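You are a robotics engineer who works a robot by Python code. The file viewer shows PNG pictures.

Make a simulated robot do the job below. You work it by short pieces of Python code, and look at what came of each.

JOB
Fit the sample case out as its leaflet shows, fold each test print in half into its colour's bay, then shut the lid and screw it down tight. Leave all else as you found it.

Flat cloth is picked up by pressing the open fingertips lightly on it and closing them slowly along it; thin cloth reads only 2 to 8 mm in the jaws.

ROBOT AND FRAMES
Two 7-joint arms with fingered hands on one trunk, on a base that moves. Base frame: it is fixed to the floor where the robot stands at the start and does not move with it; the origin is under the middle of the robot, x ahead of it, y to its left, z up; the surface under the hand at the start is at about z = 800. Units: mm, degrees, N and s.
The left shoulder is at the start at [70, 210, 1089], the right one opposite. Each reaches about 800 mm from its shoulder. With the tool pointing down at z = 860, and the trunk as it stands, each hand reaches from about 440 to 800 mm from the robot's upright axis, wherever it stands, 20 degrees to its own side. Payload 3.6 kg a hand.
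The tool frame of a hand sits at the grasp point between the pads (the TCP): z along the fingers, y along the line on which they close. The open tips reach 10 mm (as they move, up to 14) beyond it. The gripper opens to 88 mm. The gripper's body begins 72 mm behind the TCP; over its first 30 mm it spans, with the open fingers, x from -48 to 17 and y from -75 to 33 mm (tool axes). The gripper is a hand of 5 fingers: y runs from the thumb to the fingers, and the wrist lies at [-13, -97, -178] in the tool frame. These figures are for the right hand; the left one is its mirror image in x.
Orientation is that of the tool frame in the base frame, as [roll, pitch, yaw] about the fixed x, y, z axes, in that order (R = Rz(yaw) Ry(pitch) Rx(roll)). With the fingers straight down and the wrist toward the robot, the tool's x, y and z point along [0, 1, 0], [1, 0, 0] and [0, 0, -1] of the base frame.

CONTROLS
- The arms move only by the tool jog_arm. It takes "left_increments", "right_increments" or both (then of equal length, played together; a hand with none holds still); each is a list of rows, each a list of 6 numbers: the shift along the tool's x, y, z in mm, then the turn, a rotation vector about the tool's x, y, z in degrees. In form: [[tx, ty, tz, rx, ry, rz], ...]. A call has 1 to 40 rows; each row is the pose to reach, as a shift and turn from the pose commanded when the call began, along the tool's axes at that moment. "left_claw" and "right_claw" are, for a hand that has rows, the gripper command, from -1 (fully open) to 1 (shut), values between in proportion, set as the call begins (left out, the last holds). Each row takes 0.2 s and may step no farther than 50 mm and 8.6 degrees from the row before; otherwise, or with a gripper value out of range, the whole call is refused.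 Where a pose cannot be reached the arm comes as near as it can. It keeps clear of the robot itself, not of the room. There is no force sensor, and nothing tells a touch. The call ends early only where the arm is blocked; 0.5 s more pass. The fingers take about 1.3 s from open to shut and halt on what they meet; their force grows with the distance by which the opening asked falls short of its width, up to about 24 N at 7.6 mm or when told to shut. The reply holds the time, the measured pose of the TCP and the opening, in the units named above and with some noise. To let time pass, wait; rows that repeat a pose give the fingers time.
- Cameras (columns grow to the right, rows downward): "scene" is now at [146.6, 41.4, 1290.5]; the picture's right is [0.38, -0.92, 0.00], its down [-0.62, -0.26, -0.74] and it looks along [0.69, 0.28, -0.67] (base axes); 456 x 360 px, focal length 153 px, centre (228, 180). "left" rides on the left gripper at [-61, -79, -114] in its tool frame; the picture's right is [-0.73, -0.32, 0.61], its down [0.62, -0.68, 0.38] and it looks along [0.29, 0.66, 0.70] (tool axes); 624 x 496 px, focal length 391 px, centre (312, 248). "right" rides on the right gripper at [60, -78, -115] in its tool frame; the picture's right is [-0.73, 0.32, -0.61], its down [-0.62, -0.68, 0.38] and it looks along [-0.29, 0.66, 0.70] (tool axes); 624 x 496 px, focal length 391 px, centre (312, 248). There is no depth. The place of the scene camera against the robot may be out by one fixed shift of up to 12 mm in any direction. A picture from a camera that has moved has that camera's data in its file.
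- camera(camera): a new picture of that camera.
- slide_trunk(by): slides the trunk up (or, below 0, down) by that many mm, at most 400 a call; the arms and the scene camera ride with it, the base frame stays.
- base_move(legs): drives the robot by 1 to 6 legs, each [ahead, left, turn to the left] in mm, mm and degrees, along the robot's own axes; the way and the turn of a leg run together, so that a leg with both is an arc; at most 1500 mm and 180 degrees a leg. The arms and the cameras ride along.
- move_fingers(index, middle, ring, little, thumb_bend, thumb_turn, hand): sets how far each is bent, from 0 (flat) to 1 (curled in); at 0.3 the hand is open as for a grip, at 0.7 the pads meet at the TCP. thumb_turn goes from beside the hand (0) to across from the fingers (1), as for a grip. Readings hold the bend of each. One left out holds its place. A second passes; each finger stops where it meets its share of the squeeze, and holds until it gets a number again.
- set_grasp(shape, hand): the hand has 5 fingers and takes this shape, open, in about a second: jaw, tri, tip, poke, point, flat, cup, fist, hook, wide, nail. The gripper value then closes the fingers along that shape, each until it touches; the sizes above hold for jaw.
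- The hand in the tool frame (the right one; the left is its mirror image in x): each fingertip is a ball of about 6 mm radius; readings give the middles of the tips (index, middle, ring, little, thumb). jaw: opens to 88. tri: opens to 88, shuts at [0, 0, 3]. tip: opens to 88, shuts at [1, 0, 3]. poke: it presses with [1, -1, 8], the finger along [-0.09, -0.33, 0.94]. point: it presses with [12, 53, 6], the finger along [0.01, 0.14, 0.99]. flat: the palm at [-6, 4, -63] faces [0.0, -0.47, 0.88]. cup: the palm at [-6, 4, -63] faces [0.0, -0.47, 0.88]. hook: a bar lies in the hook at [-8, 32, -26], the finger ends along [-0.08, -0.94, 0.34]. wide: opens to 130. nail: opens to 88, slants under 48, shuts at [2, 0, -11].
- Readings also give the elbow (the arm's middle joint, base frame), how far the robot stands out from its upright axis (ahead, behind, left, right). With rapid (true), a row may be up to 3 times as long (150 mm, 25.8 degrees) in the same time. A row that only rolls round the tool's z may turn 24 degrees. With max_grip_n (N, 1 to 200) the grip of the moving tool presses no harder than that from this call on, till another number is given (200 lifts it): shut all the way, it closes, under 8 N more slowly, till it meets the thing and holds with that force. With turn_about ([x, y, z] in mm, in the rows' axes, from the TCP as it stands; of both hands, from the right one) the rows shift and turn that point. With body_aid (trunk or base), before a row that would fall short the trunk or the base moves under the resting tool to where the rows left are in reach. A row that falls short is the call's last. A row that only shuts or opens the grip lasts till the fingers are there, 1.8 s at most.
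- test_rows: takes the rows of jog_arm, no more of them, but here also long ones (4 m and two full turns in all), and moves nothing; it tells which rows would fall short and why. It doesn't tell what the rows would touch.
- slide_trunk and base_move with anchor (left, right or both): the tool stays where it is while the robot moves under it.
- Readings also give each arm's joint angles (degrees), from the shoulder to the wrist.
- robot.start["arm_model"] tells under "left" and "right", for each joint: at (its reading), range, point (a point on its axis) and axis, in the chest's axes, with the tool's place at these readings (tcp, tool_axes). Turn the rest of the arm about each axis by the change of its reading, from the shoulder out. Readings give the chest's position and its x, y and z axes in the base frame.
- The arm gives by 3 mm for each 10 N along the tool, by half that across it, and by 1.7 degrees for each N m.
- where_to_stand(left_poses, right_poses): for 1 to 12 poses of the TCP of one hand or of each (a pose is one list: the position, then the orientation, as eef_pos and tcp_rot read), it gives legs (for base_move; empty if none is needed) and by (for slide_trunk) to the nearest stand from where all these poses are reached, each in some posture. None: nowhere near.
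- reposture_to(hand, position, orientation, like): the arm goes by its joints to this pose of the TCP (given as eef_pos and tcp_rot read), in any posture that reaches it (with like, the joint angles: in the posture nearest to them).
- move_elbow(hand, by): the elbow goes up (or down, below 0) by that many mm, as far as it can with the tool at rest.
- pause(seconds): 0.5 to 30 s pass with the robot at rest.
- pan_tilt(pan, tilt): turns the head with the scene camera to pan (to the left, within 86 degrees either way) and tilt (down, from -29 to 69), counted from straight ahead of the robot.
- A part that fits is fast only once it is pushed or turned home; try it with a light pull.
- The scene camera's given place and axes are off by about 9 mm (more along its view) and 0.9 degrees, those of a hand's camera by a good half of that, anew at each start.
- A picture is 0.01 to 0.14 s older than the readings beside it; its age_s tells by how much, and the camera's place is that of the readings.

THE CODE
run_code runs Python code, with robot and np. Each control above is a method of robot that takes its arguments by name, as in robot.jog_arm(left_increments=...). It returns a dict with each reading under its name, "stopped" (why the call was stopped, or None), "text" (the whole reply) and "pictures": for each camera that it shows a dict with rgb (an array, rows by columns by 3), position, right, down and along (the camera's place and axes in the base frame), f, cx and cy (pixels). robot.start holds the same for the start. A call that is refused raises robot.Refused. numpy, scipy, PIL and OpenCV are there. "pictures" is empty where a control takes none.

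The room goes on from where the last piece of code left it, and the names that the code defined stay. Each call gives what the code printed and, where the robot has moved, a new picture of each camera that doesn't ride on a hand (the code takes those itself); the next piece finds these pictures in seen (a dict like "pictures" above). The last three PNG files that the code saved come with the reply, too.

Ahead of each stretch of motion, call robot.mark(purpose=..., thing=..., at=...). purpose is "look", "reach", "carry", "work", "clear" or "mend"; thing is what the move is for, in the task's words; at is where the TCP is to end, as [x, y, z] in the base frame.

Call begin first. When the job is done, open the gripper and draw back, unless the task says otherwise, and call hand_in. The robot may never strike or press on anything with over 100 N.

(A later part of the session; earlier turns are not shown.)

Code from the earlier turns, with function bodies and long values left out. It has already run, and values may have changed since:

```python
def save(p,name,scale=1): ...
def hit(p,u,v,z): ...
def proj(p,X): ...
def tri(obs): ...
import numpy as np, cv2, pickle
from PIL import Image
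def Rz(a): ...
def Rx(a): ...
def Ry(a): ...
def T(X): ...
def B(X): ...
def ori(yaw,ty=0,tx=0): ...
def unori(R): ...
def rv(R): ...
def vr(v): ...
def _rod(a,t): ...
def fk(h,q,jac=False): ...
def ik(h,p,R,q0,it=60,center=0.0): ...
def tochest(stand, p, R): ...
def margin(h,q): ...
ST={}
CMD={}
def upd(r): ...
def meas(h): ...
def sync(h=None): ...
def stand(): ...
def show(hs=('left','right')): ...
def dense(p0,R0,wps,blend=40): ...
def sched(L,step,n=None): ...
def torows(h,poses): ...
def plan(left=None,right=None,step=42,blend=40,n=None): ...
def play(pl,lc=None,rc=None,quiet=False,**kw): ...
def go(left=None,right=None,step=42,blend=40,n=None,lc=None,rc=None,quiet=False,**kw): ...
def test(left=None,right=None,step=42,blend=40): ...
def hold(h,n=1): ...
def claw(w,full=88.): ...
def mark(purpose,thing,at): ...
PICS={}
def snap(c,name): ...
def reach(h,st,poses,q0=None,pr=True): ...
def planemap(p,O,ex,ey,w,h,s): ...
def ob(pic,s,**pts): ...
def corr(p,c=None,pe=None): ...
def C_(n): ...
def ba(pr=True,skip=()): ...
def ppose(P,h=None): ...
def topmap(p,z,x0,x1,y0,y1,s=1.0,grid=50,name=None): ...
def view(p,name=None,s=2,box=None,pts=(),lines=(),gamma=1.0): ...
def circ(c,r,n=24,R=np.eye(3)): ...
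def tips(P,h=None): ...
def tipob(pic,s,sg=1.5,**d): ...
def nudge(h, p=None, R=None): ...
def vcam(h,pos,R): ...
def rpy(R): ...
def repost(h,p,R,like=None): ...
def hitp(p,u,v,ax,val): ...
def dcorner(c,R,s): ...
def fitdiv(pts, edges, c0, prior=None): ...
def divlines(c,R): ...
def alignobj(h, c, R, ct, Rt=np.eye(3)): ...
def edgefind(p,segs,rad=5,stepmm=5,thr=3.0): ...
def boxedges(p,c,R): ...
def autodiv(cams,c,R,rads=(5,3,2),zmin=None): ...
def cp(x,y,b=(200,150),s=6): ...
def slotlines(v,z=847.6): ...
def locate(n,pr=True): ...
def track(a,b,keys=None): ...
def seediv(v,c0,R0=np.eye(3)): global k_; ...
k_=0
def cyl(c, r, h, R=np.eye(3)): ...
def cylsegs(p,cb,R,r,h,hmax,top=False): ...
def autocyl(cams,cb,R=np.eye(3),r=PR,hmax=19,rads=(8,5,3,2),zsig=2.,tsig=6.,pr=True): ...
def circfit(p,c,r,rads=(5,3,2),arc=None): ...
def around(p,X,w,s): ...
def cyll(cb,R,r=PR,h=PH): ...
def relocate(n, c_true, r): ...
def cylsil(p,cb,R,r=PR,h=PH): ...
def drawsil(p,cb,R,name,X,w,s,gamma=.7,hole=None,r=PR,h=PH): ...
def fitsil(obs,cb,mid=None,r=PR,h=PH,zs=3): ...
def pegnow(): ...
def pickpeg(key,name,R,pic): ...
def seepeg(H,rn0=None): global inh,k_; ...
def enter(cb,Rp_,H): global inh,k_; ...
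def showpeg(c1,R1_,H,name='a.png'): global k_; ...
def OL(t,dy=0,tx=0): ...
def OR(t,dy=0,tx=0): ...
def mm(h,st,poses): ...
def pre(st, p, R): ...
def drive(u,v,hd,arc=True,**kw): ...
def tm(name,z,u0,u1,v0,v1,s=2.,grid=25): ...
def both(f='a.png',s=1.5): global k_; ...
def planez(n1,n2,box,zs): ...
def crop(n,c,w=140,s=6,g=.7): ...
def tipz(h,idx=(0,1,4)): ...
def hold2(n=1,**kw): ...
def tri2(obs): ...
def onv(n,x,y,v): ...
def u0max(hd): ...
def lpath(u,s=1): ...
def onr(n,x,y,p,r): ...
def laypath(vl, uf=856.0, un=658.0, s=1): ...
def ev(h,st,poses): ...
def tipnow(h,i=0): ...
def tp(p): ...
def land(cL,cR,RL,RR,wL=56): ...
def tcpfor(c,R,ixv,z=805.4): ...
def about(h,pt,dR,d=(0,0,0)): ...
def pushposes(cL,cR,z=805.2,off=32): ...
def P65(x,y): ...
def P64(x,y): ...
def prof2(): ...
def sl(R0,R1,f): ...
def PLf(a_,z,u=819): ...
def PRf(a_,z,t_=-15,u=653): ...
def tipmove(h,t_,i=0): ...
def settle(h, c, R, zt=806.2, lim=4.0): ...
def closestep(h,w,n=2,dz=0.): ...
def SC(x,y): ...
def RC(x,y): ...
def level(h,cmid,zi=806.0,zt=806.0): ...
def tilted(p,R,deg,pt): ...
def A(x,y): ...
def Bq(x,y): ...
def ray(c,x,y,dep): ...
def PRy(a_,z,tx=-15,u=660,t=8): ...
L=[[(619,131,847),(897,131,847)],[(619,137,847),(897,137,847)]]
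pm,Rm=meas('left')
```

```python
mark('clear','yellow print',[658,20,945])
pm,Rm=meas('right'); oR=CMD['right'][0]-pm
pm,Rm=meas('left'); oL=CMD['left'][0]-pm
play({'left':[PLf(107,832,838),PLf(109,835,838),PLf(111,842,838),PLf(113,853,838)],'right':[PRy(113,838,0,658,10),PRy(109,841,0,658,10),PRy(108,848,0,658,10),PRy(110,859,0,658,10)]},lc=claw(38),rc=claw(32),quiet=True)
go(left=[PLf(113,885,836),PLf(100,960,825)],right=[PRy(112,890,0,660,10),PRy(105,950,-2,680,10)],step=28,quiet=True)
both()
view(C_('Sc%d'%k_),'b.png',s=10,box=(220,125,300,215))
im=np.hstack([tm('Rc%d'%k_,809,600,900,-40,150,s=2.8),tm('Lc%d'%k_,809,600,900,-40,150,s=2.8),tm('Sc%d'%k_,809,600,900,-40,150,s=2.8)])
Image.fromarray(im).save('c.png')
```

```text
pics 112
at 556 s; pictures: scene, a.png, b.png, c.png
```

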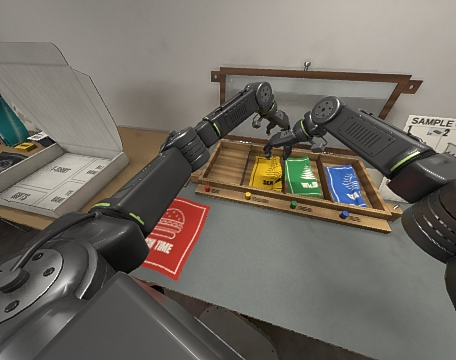

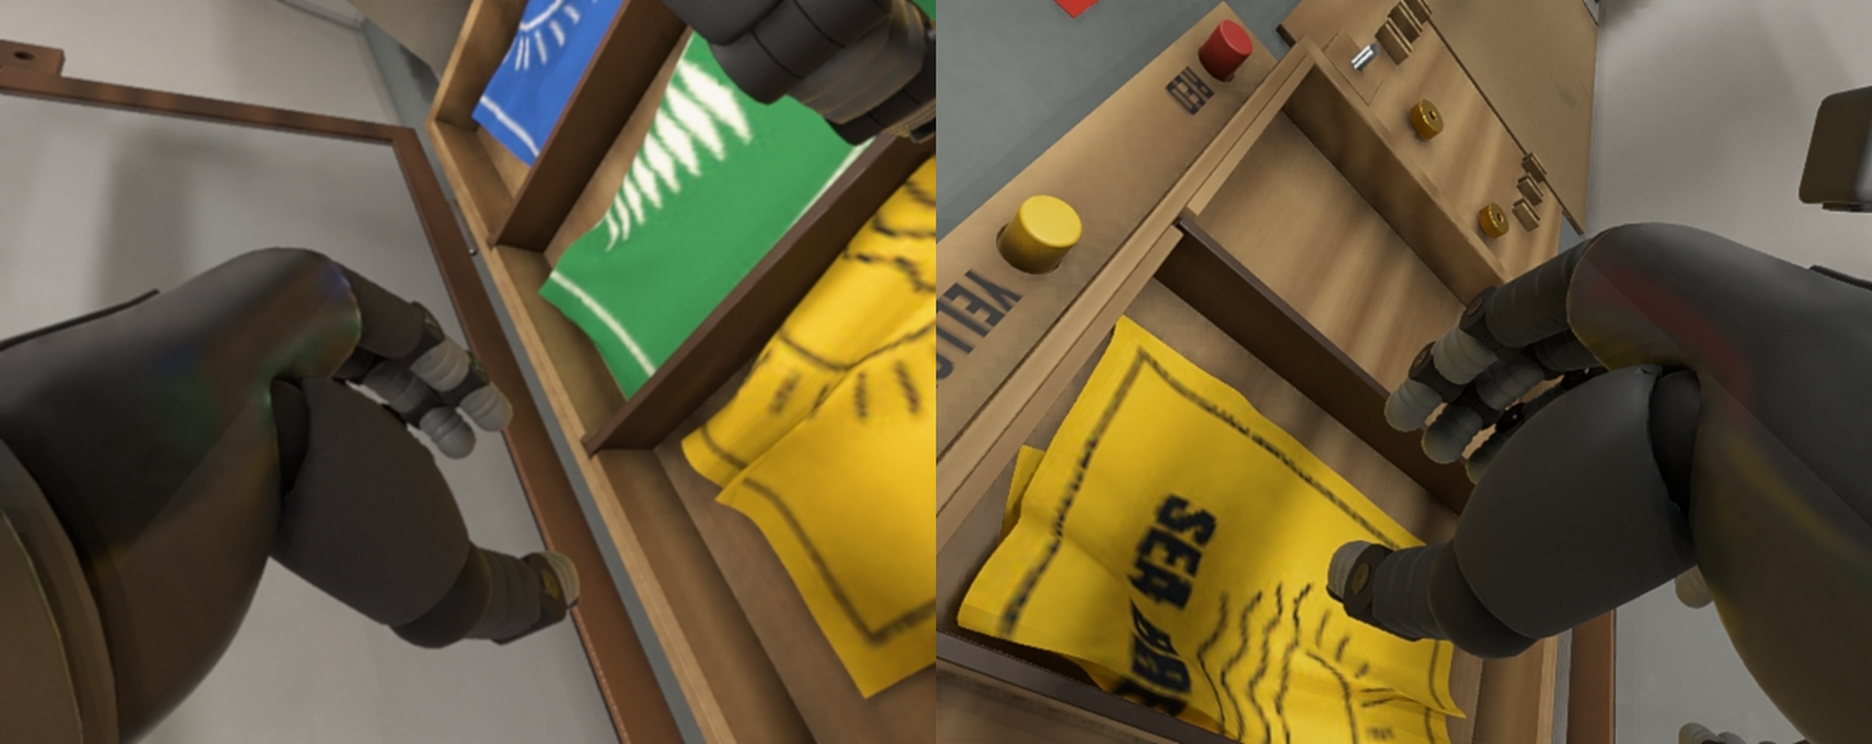

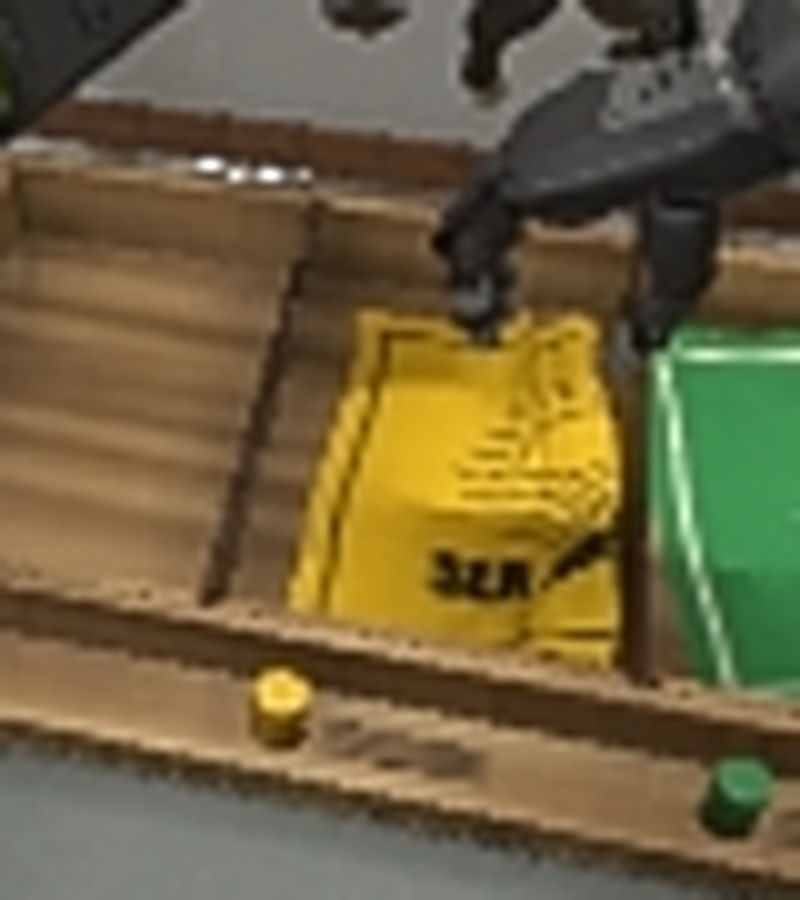

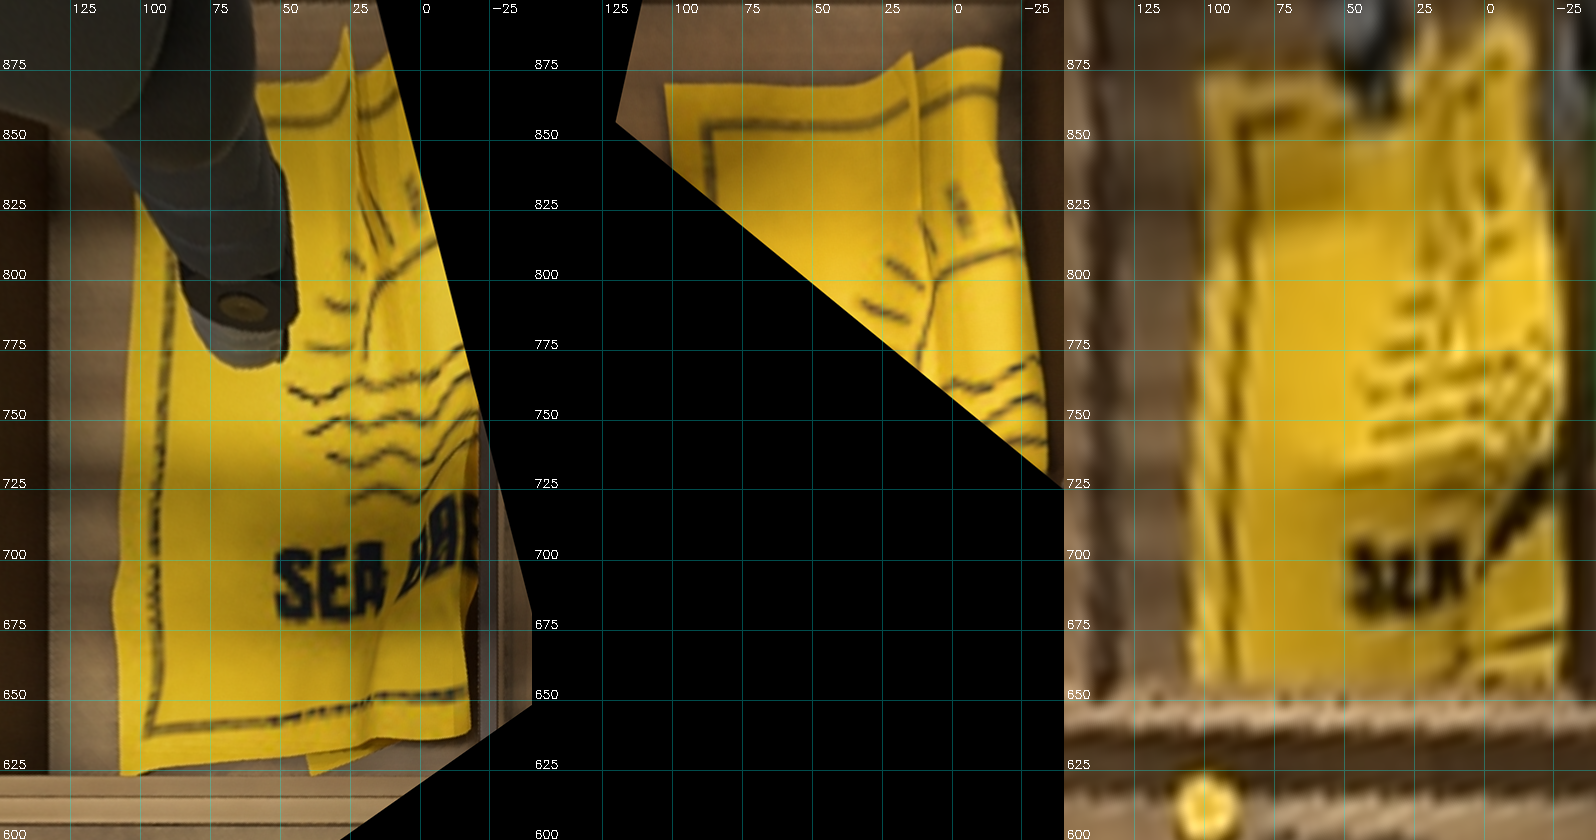

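```python
view(C_('Rc112'),'a.png',s=5,box=(0,180,200,450),gamma=.7,lines=[[(619,-25,847.6),(619,131,847.6)],[(619,-25,806),(619,131,806)]])
view(C_('Rc111'),'b.png',s=5,box=(170,150,380,400),gamma=.6)
print(C_('Rc112')['position'],C_('Lc112')['position'])
show()
print(robot.start['text'][:0])
print([k for k in ST.keys()])
```

```text
[ 596.68  -40.35 1047.13] [ 716.47  100.22 1045.54]
left [827.6  35.  962.6] [-83.5  26.1   0.3] w 38.1 dcmd [-3.6  7.4 -1.2] [ 0.2  0.9 -0.4] q [82, 22, -56, 47, 76, -64, -60] elb [ 495.  262. 1064.]
right [679.2  24.5 949.2] [83.3 -9.3 -1.5] w 32.9 dcmd [ 6.  -2.4 -7.2] [-0.4  0.8 -0.8] q [93, -3, -89, 42, 119, -64, -62] elb [ 381. -194. 1109.]
t 556.4 stand [  68.3   66.   -15.7 1091.2] stopped None

['stopped', 'text', 'time', 'left_eef_pos', 'left_tcp_rot', 'left_width', 'left_shape', 'left_bend', 'left_fingertips', 'left_joint angles', 'left_elbow', 'right_eef_pos', 'right_tcp_rot', 'right_width', 'right_shape', 'right_bend', 'right_fingertips', 'right_joint angles', 'right_elbow', 'trunk travel left (down, up)', 'robot x, y, heading', 'stands out', 'chest position', 'chest axes', 'head pan, tilt', 'arm_model', 'taken', "right joints allow a turn about the tool's z of", "left joints allow a turn about the tool's z of"]
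at 556 s; pictures: a.png, b.png
```

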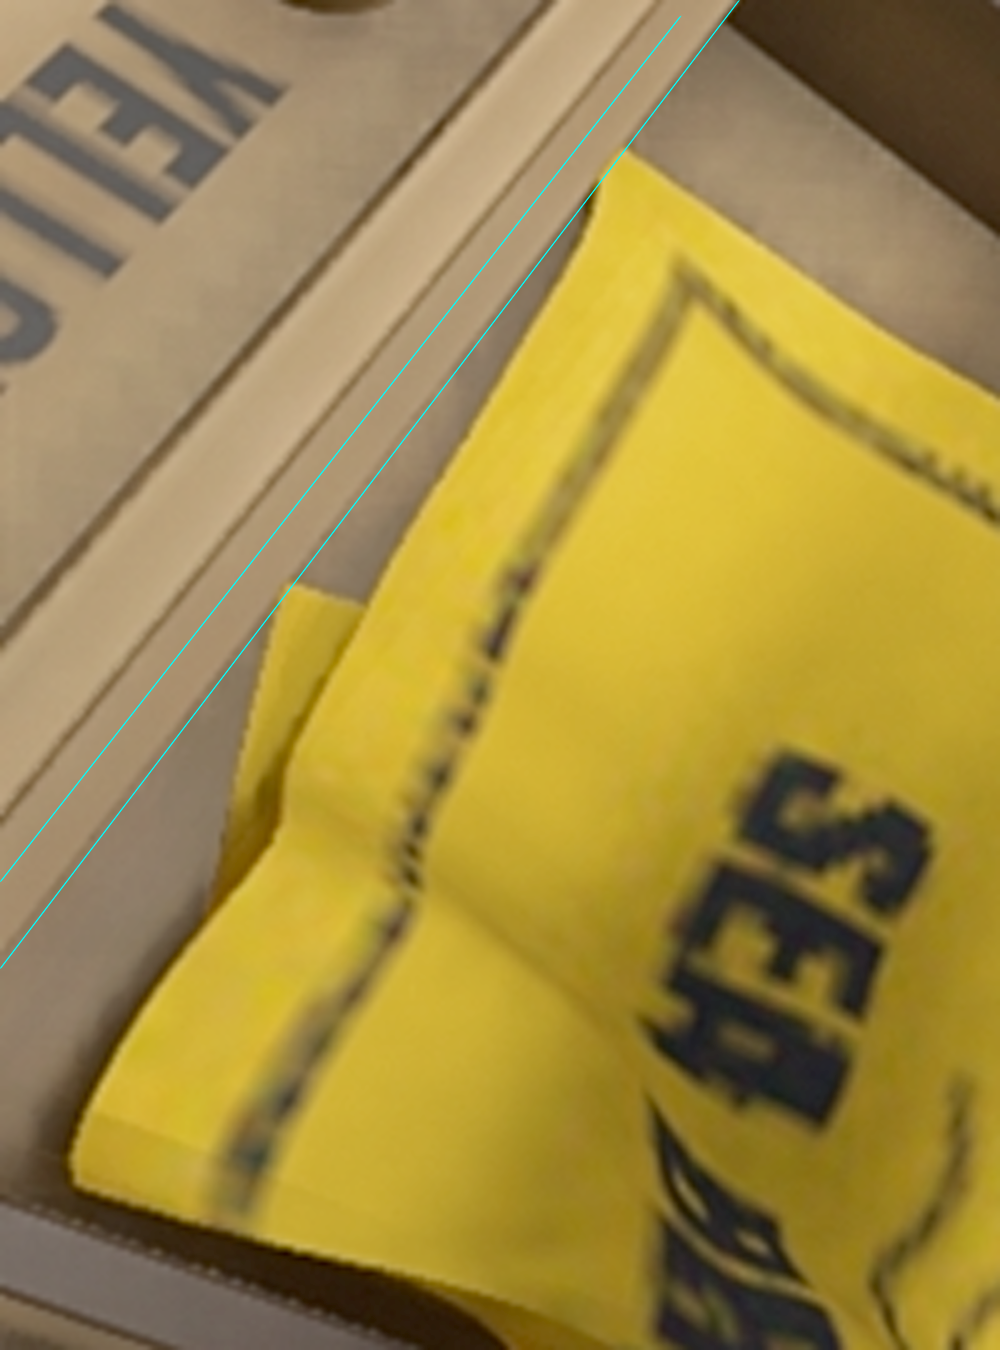

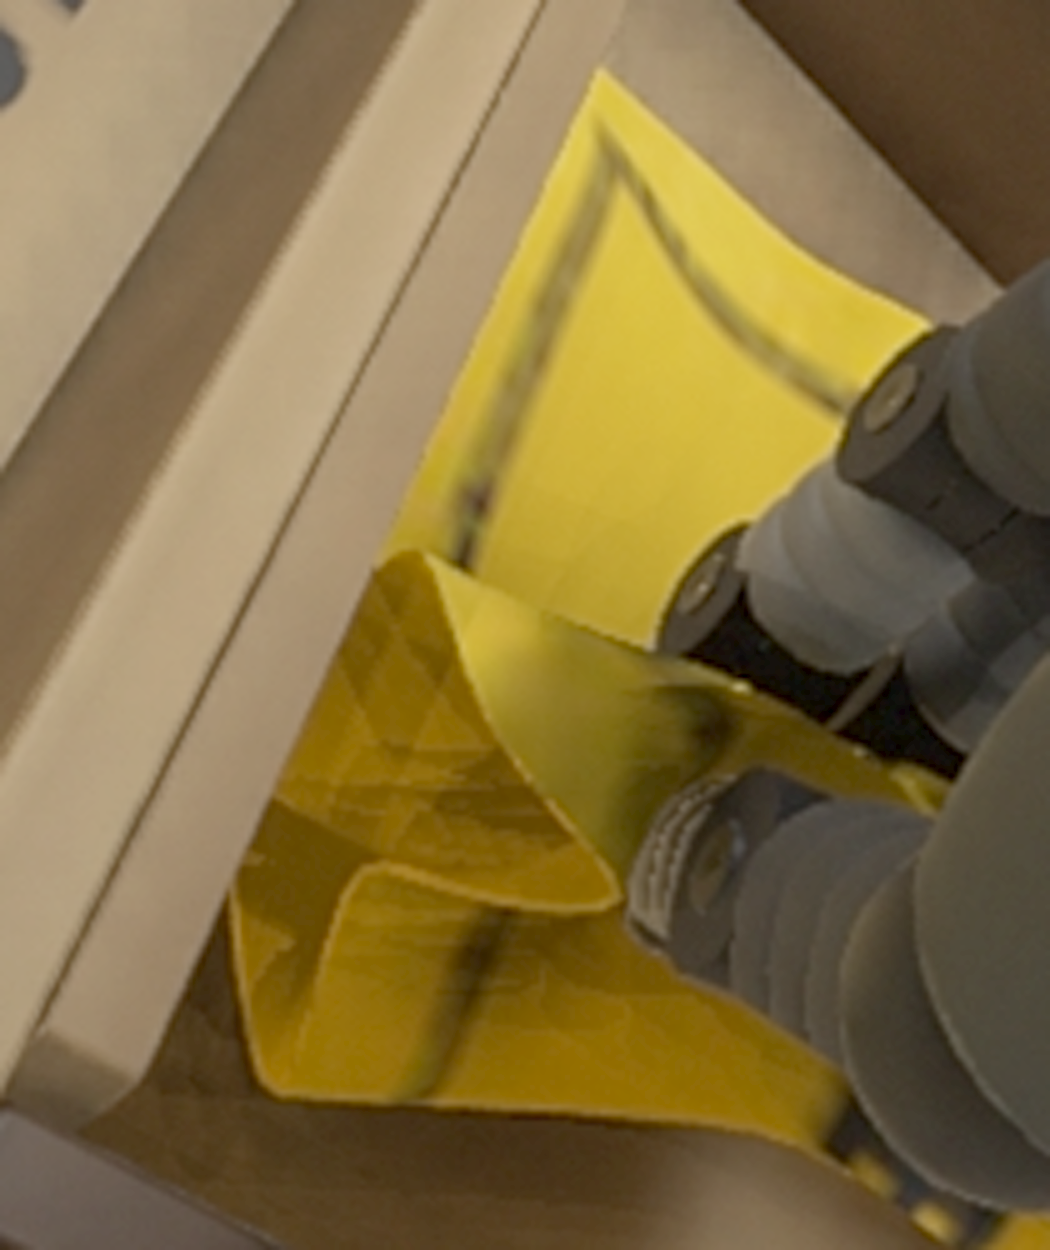

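```python
import linecache
ks=[k for k in linecache.cache if not k.startswith('/')]
tpv=np.array([-12,52,1.])
st=tuple(stand())
for t,dy in [(-5,0),(-5,-10),(0,-12),(-8,0)]:
    print(t,dy)
    _=reach('left',st,[(np.array(p)-OL(t,dy,tx)@tpv,OL(t,dy,tx)) for p,tx in [((642,92,812),22),((626,35,812),3),((628,92,812),22)]])
for pos,o in [((690,-80,975),OR(10,-6,0)),((700,-70,990),OR(10,-6,0))]:
    print(np.round(proj(vcam('right',pos,o),np.array([(626,35,808),(626,105,808),(660,105,808)]))), vcam('right',pos,o)['position'])
print([ (n,PICS[n]['st']['left_fingertips']) for n in ('L56',) if 'st' in PICS[n]])
view(C_('L56'),'a.png',s=2,gamma=.7)
```

```text
-5 0
   [656. 140. 831.] [-90.  -5.  22.] q [89, 42, -100, 76, 106, -71, -44] e 0.0 0.0 m 10 elb [ 477.  361. 1084.]
   [638.  87. 815.] [-90.  -5.   3.] q [75, 46, -84, 81, 108, -61, -46] e 0.0 0.0 m 20 elb [ 463.  380. 1034.]
   [642. 140. 831.] [-90.  -5.  22.] q [90, 44, -101, 81, 106, -70, -41] e 0.0 0.0 m 11 elb [ 473.  370. 1086.]
-5 -10
   [664. 137. 831.] [-100.   -5.   22.] q [90, 39, -103, 71, 110, -73, -56] e 0.0 0.0 m 8 elb [ 483.  345. 1088.]
   [647.  84. 815.] [-100.   -5.    3.] q [77, 41, -86, 73, 114, -67, -60] e 0.0 0.0 m 14 elb [ 474.  357. 1038.]
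   [650. 137. 831.] [-100.   -5.   22.] q [91, 41, -103, 76, 109, -72, -53] e 0.0 0.0 m 9 elb [ 479.  355. 1090.]
0 -12
   [664. 136. 832.] [-102.    0.   22.] q [89, 42, -100, 78, 104, -71, -54] e 0.0 0.0 m 10 elb [ 477.  360. 1085.]
   [649.  83. 816.] [-102.    0.    3.] q [76, 43, -85, 77, 111, -64, -61] e 0.0 0.0 m 17 elb [ 469.  367. 1037.]
   [650. 136. 832.] [-102.    0.   22.] q [90, 44, -101, 82, 104, -69, -52] e 0.0 0.0 m 12 elb [ 474.  369. 1088.]
-8 0
   [657. 140. 831.] [-90.  -8.  22.] q [90, 41, -102, 72, 110, -73, -46] e 0.0 0.0 m 8 elb [ 481.  351. 1085.]
   [638.  87. 814.] [-90.  -8.   3.] q [75, 45, -85, 78, 111, -63, -48] e 0.0 0.0 m 18 elb [ 466.  373. 1034.]
   [643. 140. 831.] [-90.  -8.  22.] q [90, 43, -102, 77, 109, -72, -44] e 0.0 0.0 m 9 elb [ 477.  362. 1087.]
[[131. 175.]
 [175. 121.]
 [206. 150.]] [ 607.03 -146.03 1074.52]
[[103. 182.]
 [151. 128.]
 [183. 156.]] [ 617.03 -136.03 1089.52]
[('L56', [[-10.6, 51.1, 0.3], [7.8, -5.4, -48.6], [21.2, -8.2, -53.0], [31.0, -8.2, -55.7], [-15.3, 26.4, -23.4]])]
at 556 s; pictures: a.png
```

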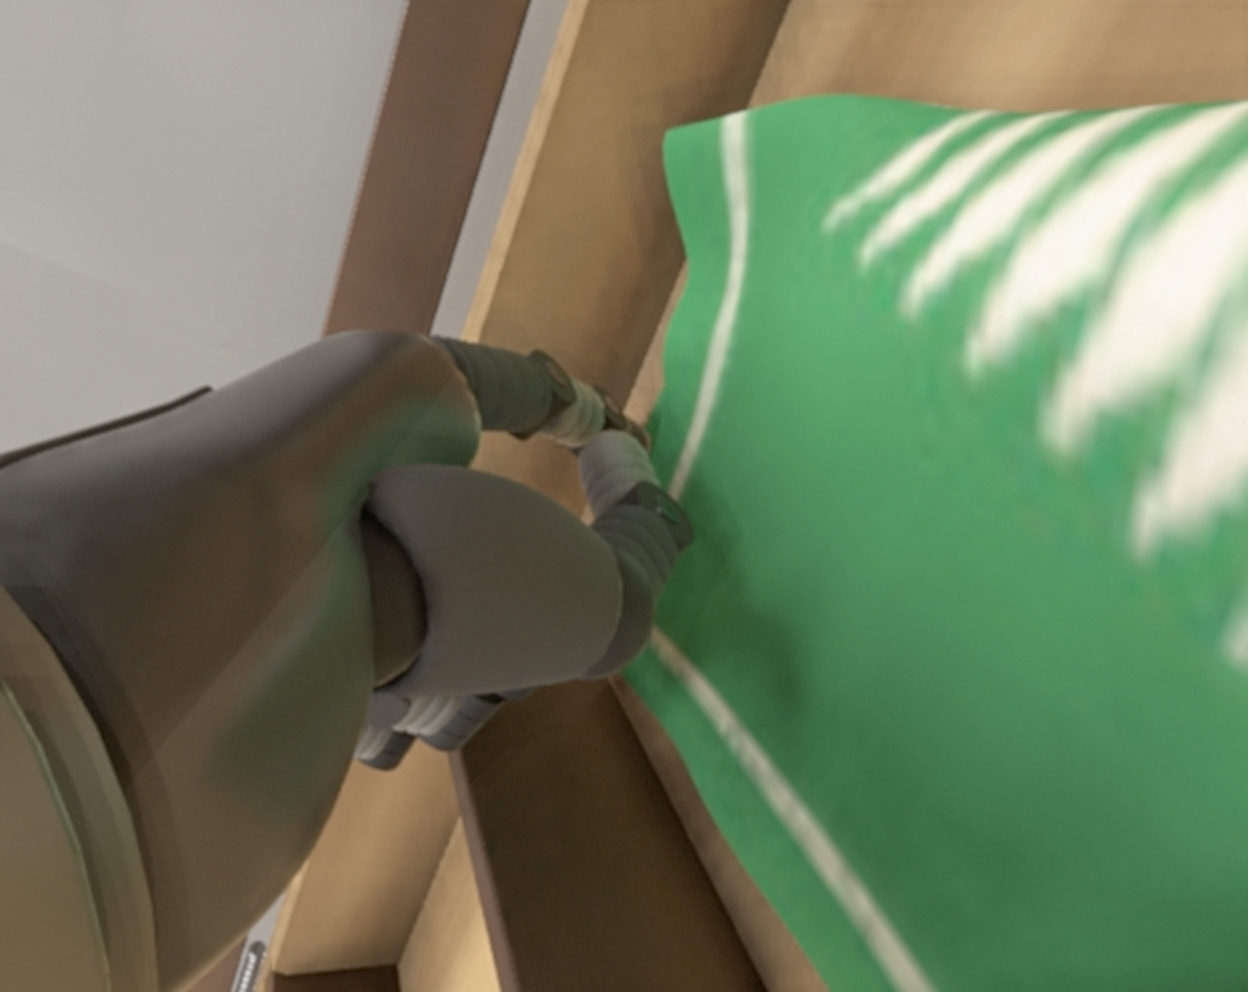

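```python
tpr=np.array([10.6,51.1,0.3])
for t,dy in [(-5,10),(-3,12),(0,14),(-6,5)]:
    print(t,dy)
    _=reach('right',st,[(np.array(p)-OR(t,dy,tx)@tpr,OR(t,dy,tx)) for p,tx in [((642,92,812),3),((626,35,812),17),((628,102,812),6)]])
    print(vcam('right',np.array((626,35,812))-OR(t,dy,17)@tpr,OR(t,dy,17))['position'])
```

```text
-5 10
   [662.  44. 814.] [100.   5.   3.] q [79, -15, -88, 18, 117, -77, -83] e 34.8 6.3 m 4 elb [ 379. -129. 1039.]
   [646. -11. 826.] [100.   5.  17.] q [86, -14, -103, 25, 120, -78, -79] e 10.3 3.9 m 3 elb [ 383. -138. 1064.]
   [648.  54. 817.] [100.   5.   6.] q [81, -15, -92, 25, 118, -76, -78] e 26.0 4.0 m 5 elb [ 380. -130. 1045.]
[607.77 -56.94 958.76]
-3 12
   [663.  44. 814.] [102.   3.   3.] q [79, -15, -87, 18, 116, -77, -86] e 35.5 5.9 m 4 elb [ 379. -129. 1039.]
   [647. -10. 827.] [102.   3.  17.] q [87, -22, -135, 12, 153, -80, -90] e 7.2 2.2 m 1 elb [ 378. -102. 1058.]
   [649.  55. 817.] [102.   3.   6.] q [82, -15, -98, 25, 124, -75, -81] e 26.3 3.4 m 6 elb [ 381. -129. 1050.]
[606.   -58.58 957.49]
0 14
   [665.  45. 815.] [104.   0.   3.] q [79, -15, -87, 18, 115, -77, -89] e 35.4 4.8 m 4 elb [ 379. -129. 1040.]
   [648. -10. 827.] [104.   0.  17.] q [87, -18, -119, 18, 136, -78, -89] e 7.4 0.7 m 3 elb [ 381. -118. 1065.]
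   [651.  55. 818.] [104.   0.   6.] q [82, -16, -97, 18, 124, -76, -87] e 40.0 5.1 m 5 elb [ 380. -125. 1047.]
[601.94 -61.05 955.24]
-6 5
   [657.  42. 814.] [95.  6.  3.] q [79, -15, -87, 18, 116, -77, -79] e 31.3 4.4 m 4 elb [ 379. -129. 1038.]
   [642. -13. 826.] [95.  6. 17.] q [88, -22, -141, 12, 160, -80, -84] e 7.4 2.2 m 1 elb [ 378. -105. 1058.]
   [644.  52. 817.] [95.  6.  6.] q [82, -15, -99, 25, 126, -75, -75] e 24.0 2.4 m 6 elb [ 381. -130. 1049.]
[602.38 -54.78 959.33]
at 556 s; pictures: none, as the robot has not moved
```

```python
for s_ in [(58,66,0,1091),(58,170,-16,1091),(58,170,-5,1091),(50,150,0,1091)]:
    print(s_)
    t,dy=-4,10
    _=reach('right',s_,[(np.array(p)-OR(t,dy,tx)@tpr,OR(t,dy,tx)) for p,tx in [((660,88,812),3),((626,35,812),17),((628,102,812),6)]])
print(ST['stands out'])
```

```text
(58, 66, 0, 1091)
   [679.  40. 814.] [100.   4.   3.] q [83, -5, -111, 11, 143, -80, -90] e 4.5 1.3 m 1 elb [ 426.  -94. 1043.]
   [646. -11. 826.] [100.   4.  17.] q [87, 14, -99, 50, 114, -76, -67] e 0.0 0.0 m 5 elb [ 430. -193. 1070.]
   [648.  54. 817.] [100.   4.   6.] q [80, 7, -88, 40, 114, -75, -71] e 0.0 0.0 m 6 elb [ 430. -154. 1041.]
(58, 170, -16, 1091)
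   [679.  40. 814.] [100.   4.   3.] q [83, -5, -99, 23, 132, -75, -91] e 37.6 9.0 m 6 elb [ 369.  -80. 1049.]
   [646. -11. 826.] [100.   4.  17.] q [86, -5, -102, 23, 120, -78, -89] e 5.3 7.0 m 3 elb [ 371.  -81. 1063.]
   [648.  54. 817.] [100.   4.   6.] q [82, -8, -95, 23, 122, -77, -88] e 9.6 6.8 m 4 elb [ 370.  -68. 1048.]
(58, 170, -5, 1091)
   [679.  40. 814.] [100.   4.   3.] q [86, 1, -131, 17, 163, -80, -98] e 9.0 3.0 m 1 elb [ 413.  -56. 1053.]
   [646. -11. 826.] [100.   4.  17.] q [87, 16, -101, 44, 118, -80, -80] e 0.0 0.0 m 1 elb [ 403. -132. 1071.]
   [648.  54. 817.] [100.   4.   6.] q [82, 10, -93, 36, 120, -80, -82] e 0.0 0.0 m 1 elb [ 408.  -98. 1047.]
(50, 150, 0, 1091)
   [679.  40. 814.] [100.   4.   3.] q [87, 5, -131, 18, 163, -80, -97] e 4.3 1.5 m 1 elb [ 424.  -66. 1054.]
   [646. -11. 826.] [100.   4.  17.] q [88, 23, -102, 51, 117, -78, -76] e 0.0 0.0 m 3 elb [ 412. -154. 1074.]
   [648.  54. 817.] [100.   4.   6.] q [81, 17, -91, 44, 118, -78, -78] e 0.0 0.0 m 3 elb [ 417. -123. 1046.]
[787.0, 267.0, 377.0, 267.0]
at 556 s; pictures: none, as the robot has not moved
```

```python
mark('mend','yellow print upper near corner',[650,55,822])
Rr=OR(10,-6,10)
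fi=np.array([5,38.,3.5])
pm,Rm=meas('right'); oR=CMD['right'][0]-pm
p0=np.array([646,92,826.])-Rr@fi
go(right=[(np.array([660,48,885.])+oR,OR(10,-6,7)),(p0+oR,Rr)],rc=claw(62),step=26,quiet=True)
print(tipz('right',(0,1,2,3,4)),ST['right_width'])
w=tipmove('right',[646,92,812.3]); play({'right':[(w[0]+[0,0,5],w[1]),w]},quiet=True)
print(tipz('right',(0,1,2,3,4)))
snap('right','Ry1'); view(C_('Ry1'),'a.png',s=2,gamma=.7,pts=[tipnow('right')])
```

```text
[[645.2, 93.5, 826.4], [658.7, 92.1, 828.9], [672.2, 90.9, 833.2], [682.6, 91.8, 847.1], [638.7, 20.1, 841.4]] 61.3
[[646.8, 91.6, 814.8], [660.3, 90.2, 817.4], [673.8, 88.8, 821.6], [684.1, 89.7, 835.5], [640.2, 18.1, 829.5]]
at 559 s; pictures: scene, a.png
```

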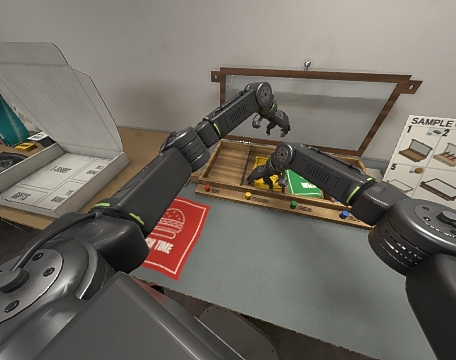

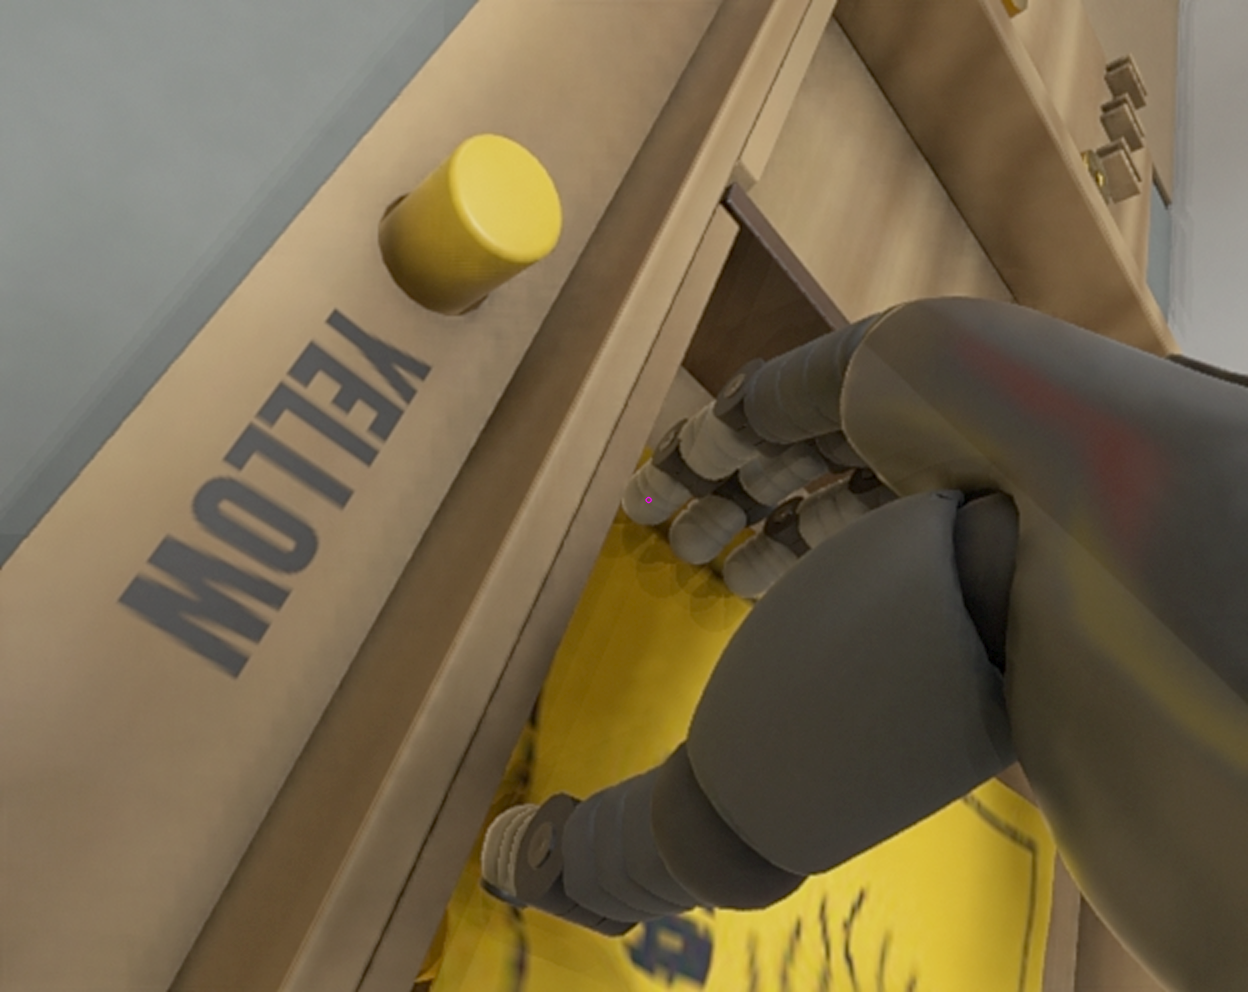

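```python
p,R=CMD['right']
play({'right':[(p+[0,0,-3.3],R)]},quiet=True); print(tipz('right',(0,1,4)))
p,R=CMD['right']
play({'right':[(p+np.array([21,-7,0])*f,R) for f in (.2,.4,.6,.8,1)]},quiet=True); print(tipz('right',(0,1,4)))
p,R=CMD['right']
mark('clear','yellow print',[700,-65,975])
go(right=[(p+[0,0,25],R),(np.array([680,30,905.])+oR,OR(10,-6,6)),(np.array([700,-65,975.])+oR,OR(10,-6,0))],step=30,quiet=True)
snap('right','Ry2'); view(C_('Ry2'),'a.png',s=4,box=(40,60,320,340),gamma=.7)
Image.fromarray(np.hstack([tm('Rc112',809,600,780,-40,150,s=4),tm('Ry2',809,600,780,-40,150,s=4)])).save('b.png')
```

```text
[[645.2, 90.6, 815.8], [657.8, 90.5, 817.6], [637.7, 18.4, 829.5]]
[[665.1, 88.3, 814.3], [678.1, 85.6, 816.5], [658.3, 13.4, 827.9]]
at 564 s; pictures: scene, a.png, b.png
```

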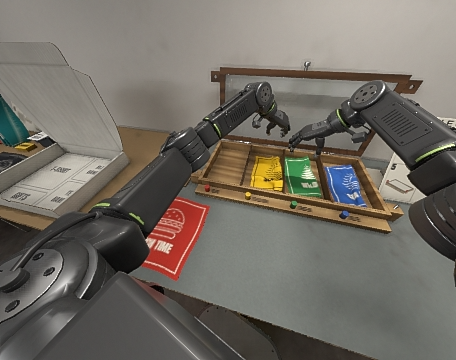

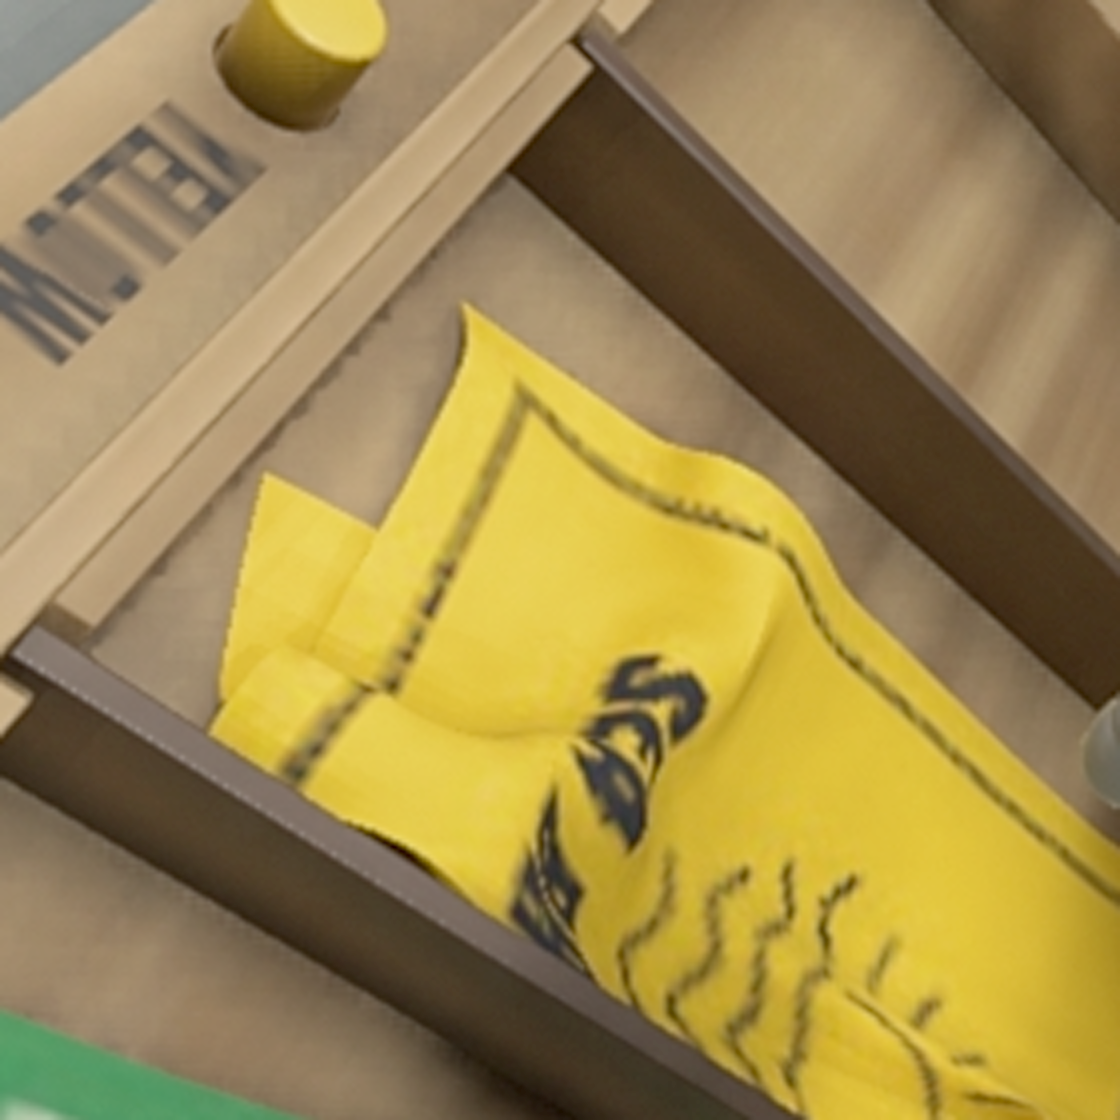

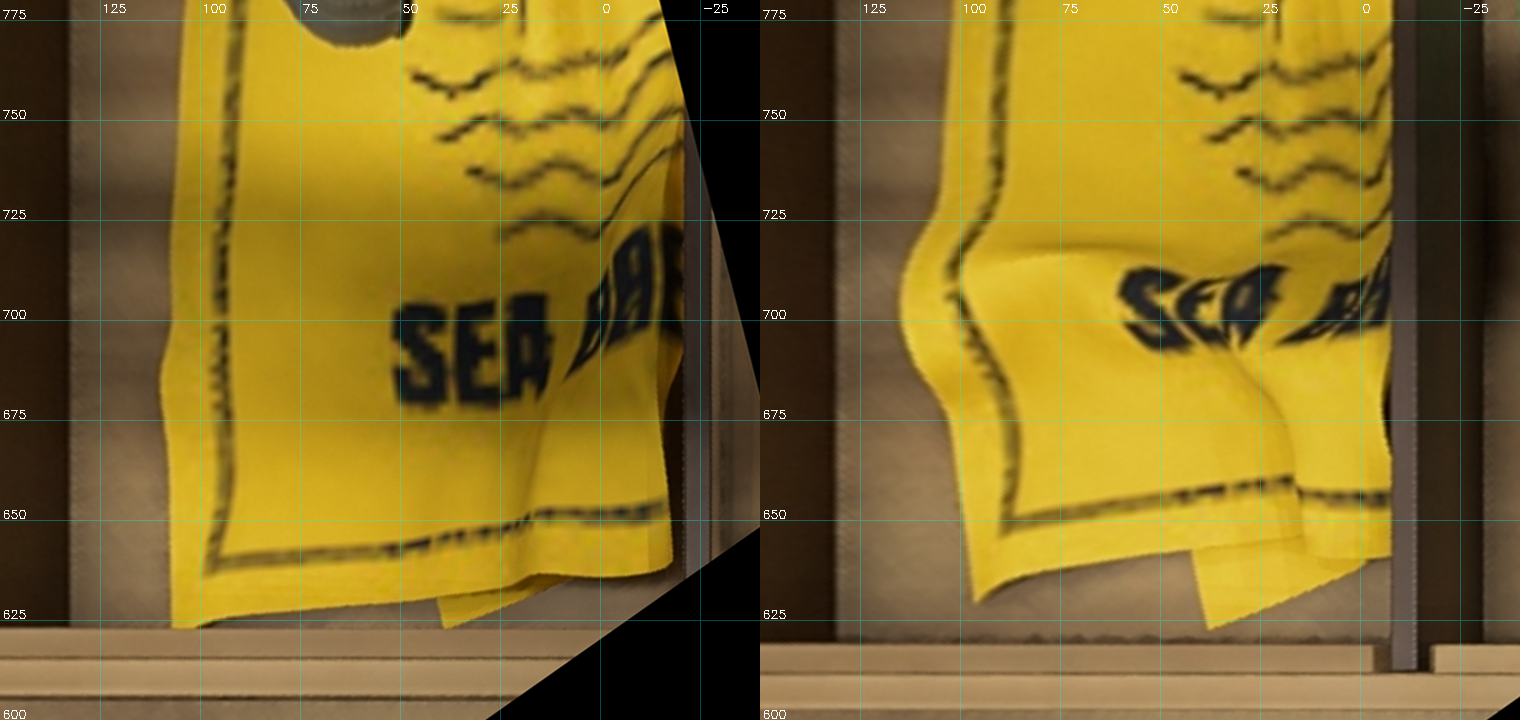

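```python
def PT(p,tx,t=-4,dy=-9):
    R=OL(t,dy,tx); return (np.array(p,float)-R@np.array([-10.6,51.1,0.3])+oL,R)
pm,Rm=meas('left'); oL=CMD['left'][0]-pm
_=reach('left',tuple(stand()),[(PT(p,tx)[0]-oL,PT(p,tx)[1]) for p,tx in [((632,36,880),8),((630,34,813),8),((628,84,813),30)]])
mark('mend','yellow print lower near corner',PT((630,34,813),8)[0]-oL)
go(left=[(np.array([740,70,935.])+oL,OL(12,0,4)),PT((636,38,885),8)],step=36,quiet=True)
upd(robot.set_grasp(shape='point',hand='left'))
print(tipz('left',(0,1,4)),ST['left_fingertips'])
w=tipmove('left',[631,34.5,828]); go(left=[w],step=20,quiet=True)
print(tipz('left',(0,1,4)))
snap('right','Ry3'); view(C_('Ry3'),'a.png',s=4,box=(40,60,320,340),gamma=.7,pts=[tipnow('left'),(630,34,809)])
```

```text
[651.  84. 887.] [-99.  -4.   8.] q [90, 41, -92, 76, 116, -72, -52] e 0.0 0.0 m 9 elb [ 480.  356. 1088.]
   [649.  82. 820.] [-99.  -4.   8.] q [81, 40, -90, 75, 111, -67, -55] e 0.0 0.0 m 14 elb [ 479.  352. 1050.]
   [647. 126. 838.] [-99.  -4.  30.] q [96, 36, -109, 78, 106, -73, -46] e 0.0 0.0 m 8 elb [ 487.  332. 1108.]
[[632.9, 31.9, 887.8], [666.6, 84.3, 937.4], [636.4, 55.4, 913.3]] [[-12.2, 56.2, -1.1], [8.4, -7.6, -44.1], [20.8, -8.1, -49.9], [30.7, -8.1, -52.1], [-14.7, 29.1, -23.0]]
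[[631.9, 37.9, 827.5], [664.2, 85.9, 880.3], [635.6, 61.9, 854.1]]
at 569 s; pictures: scene, a.png
```

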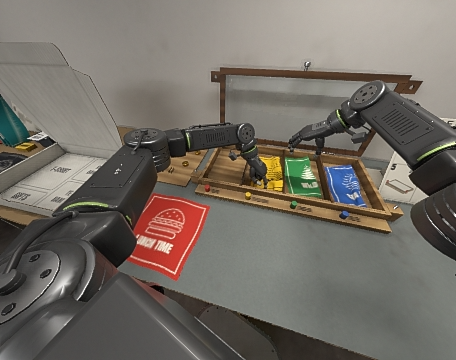

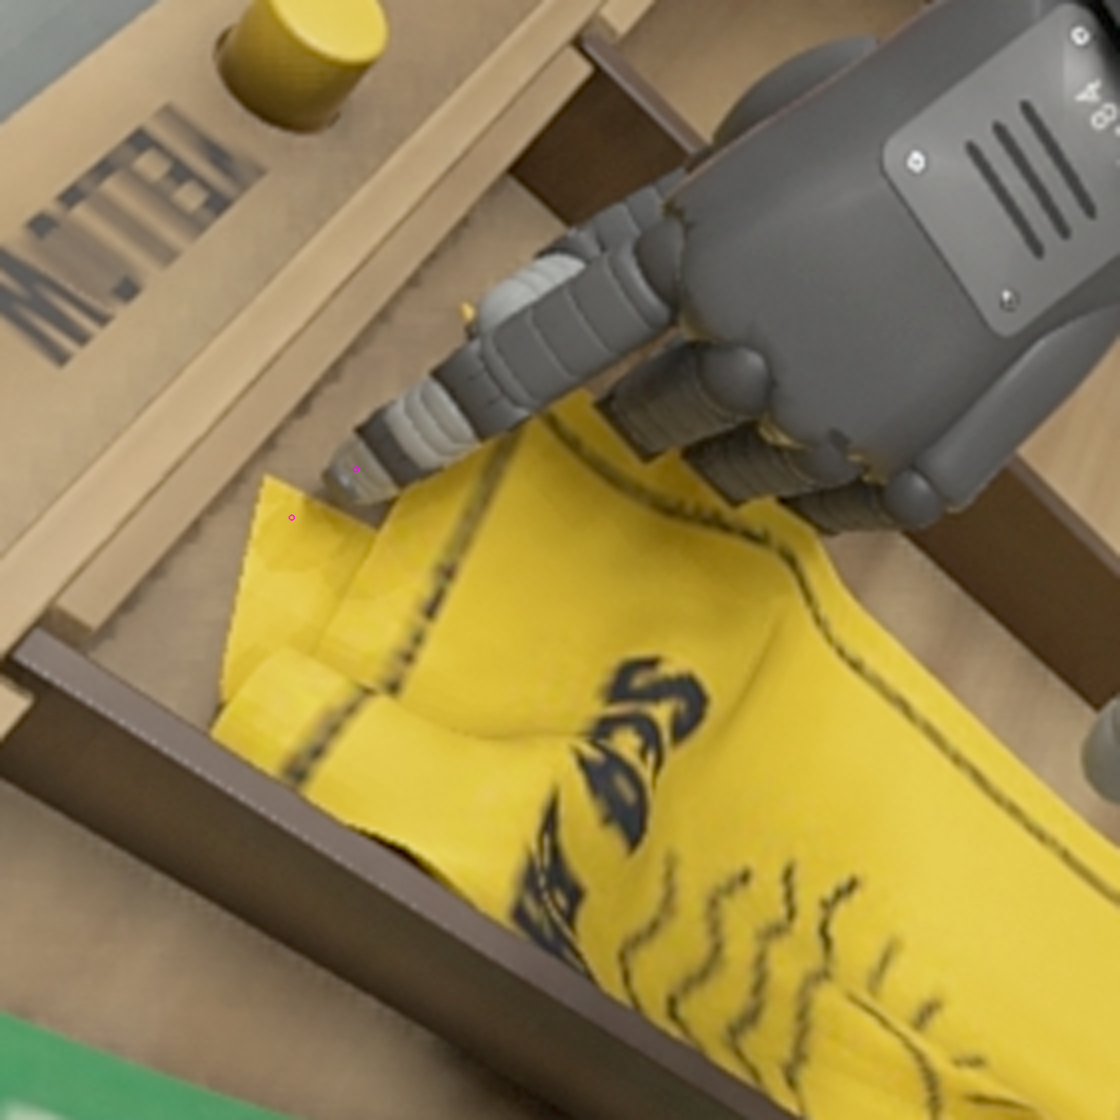

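```python
w=tipmove('left',[630,34.5,812.3]); play({'left':[(w[0]+[0,0,6],w[1]),w]},quiet=True)
print(tipz('left',(0,4)))
f0=np.array(ST['left_fingertips'][0]); p,R=CMD['left']; q0_=p+R@f0
def PD(d,tx): 
    Rn=OL(-4,-9,tx); return (q0_+np.array(d,float)-Rn@f0,Rn)
play({'left':[PD((0,5,0),9.5),PD((-.3,10,0),11),PD((-.6,15,0),13),PD((-1,20,0),15)]},quiet=True)
print(tipz('left',(0,4)))
snap('right','Ry4'); view(C_('Ry4'),'a.png',s=4,box=(40,60,320,340),gamma=.7,pts=[tipnow('left')])
```

```text
[[629.7, 35.8, 814.2], [633.4, 59.9, 840.7]]
[[627.9, 55.0, 815.5], [630.3, 74.8, 845.1]]
at 571 s; pictures: scene, a.png
```

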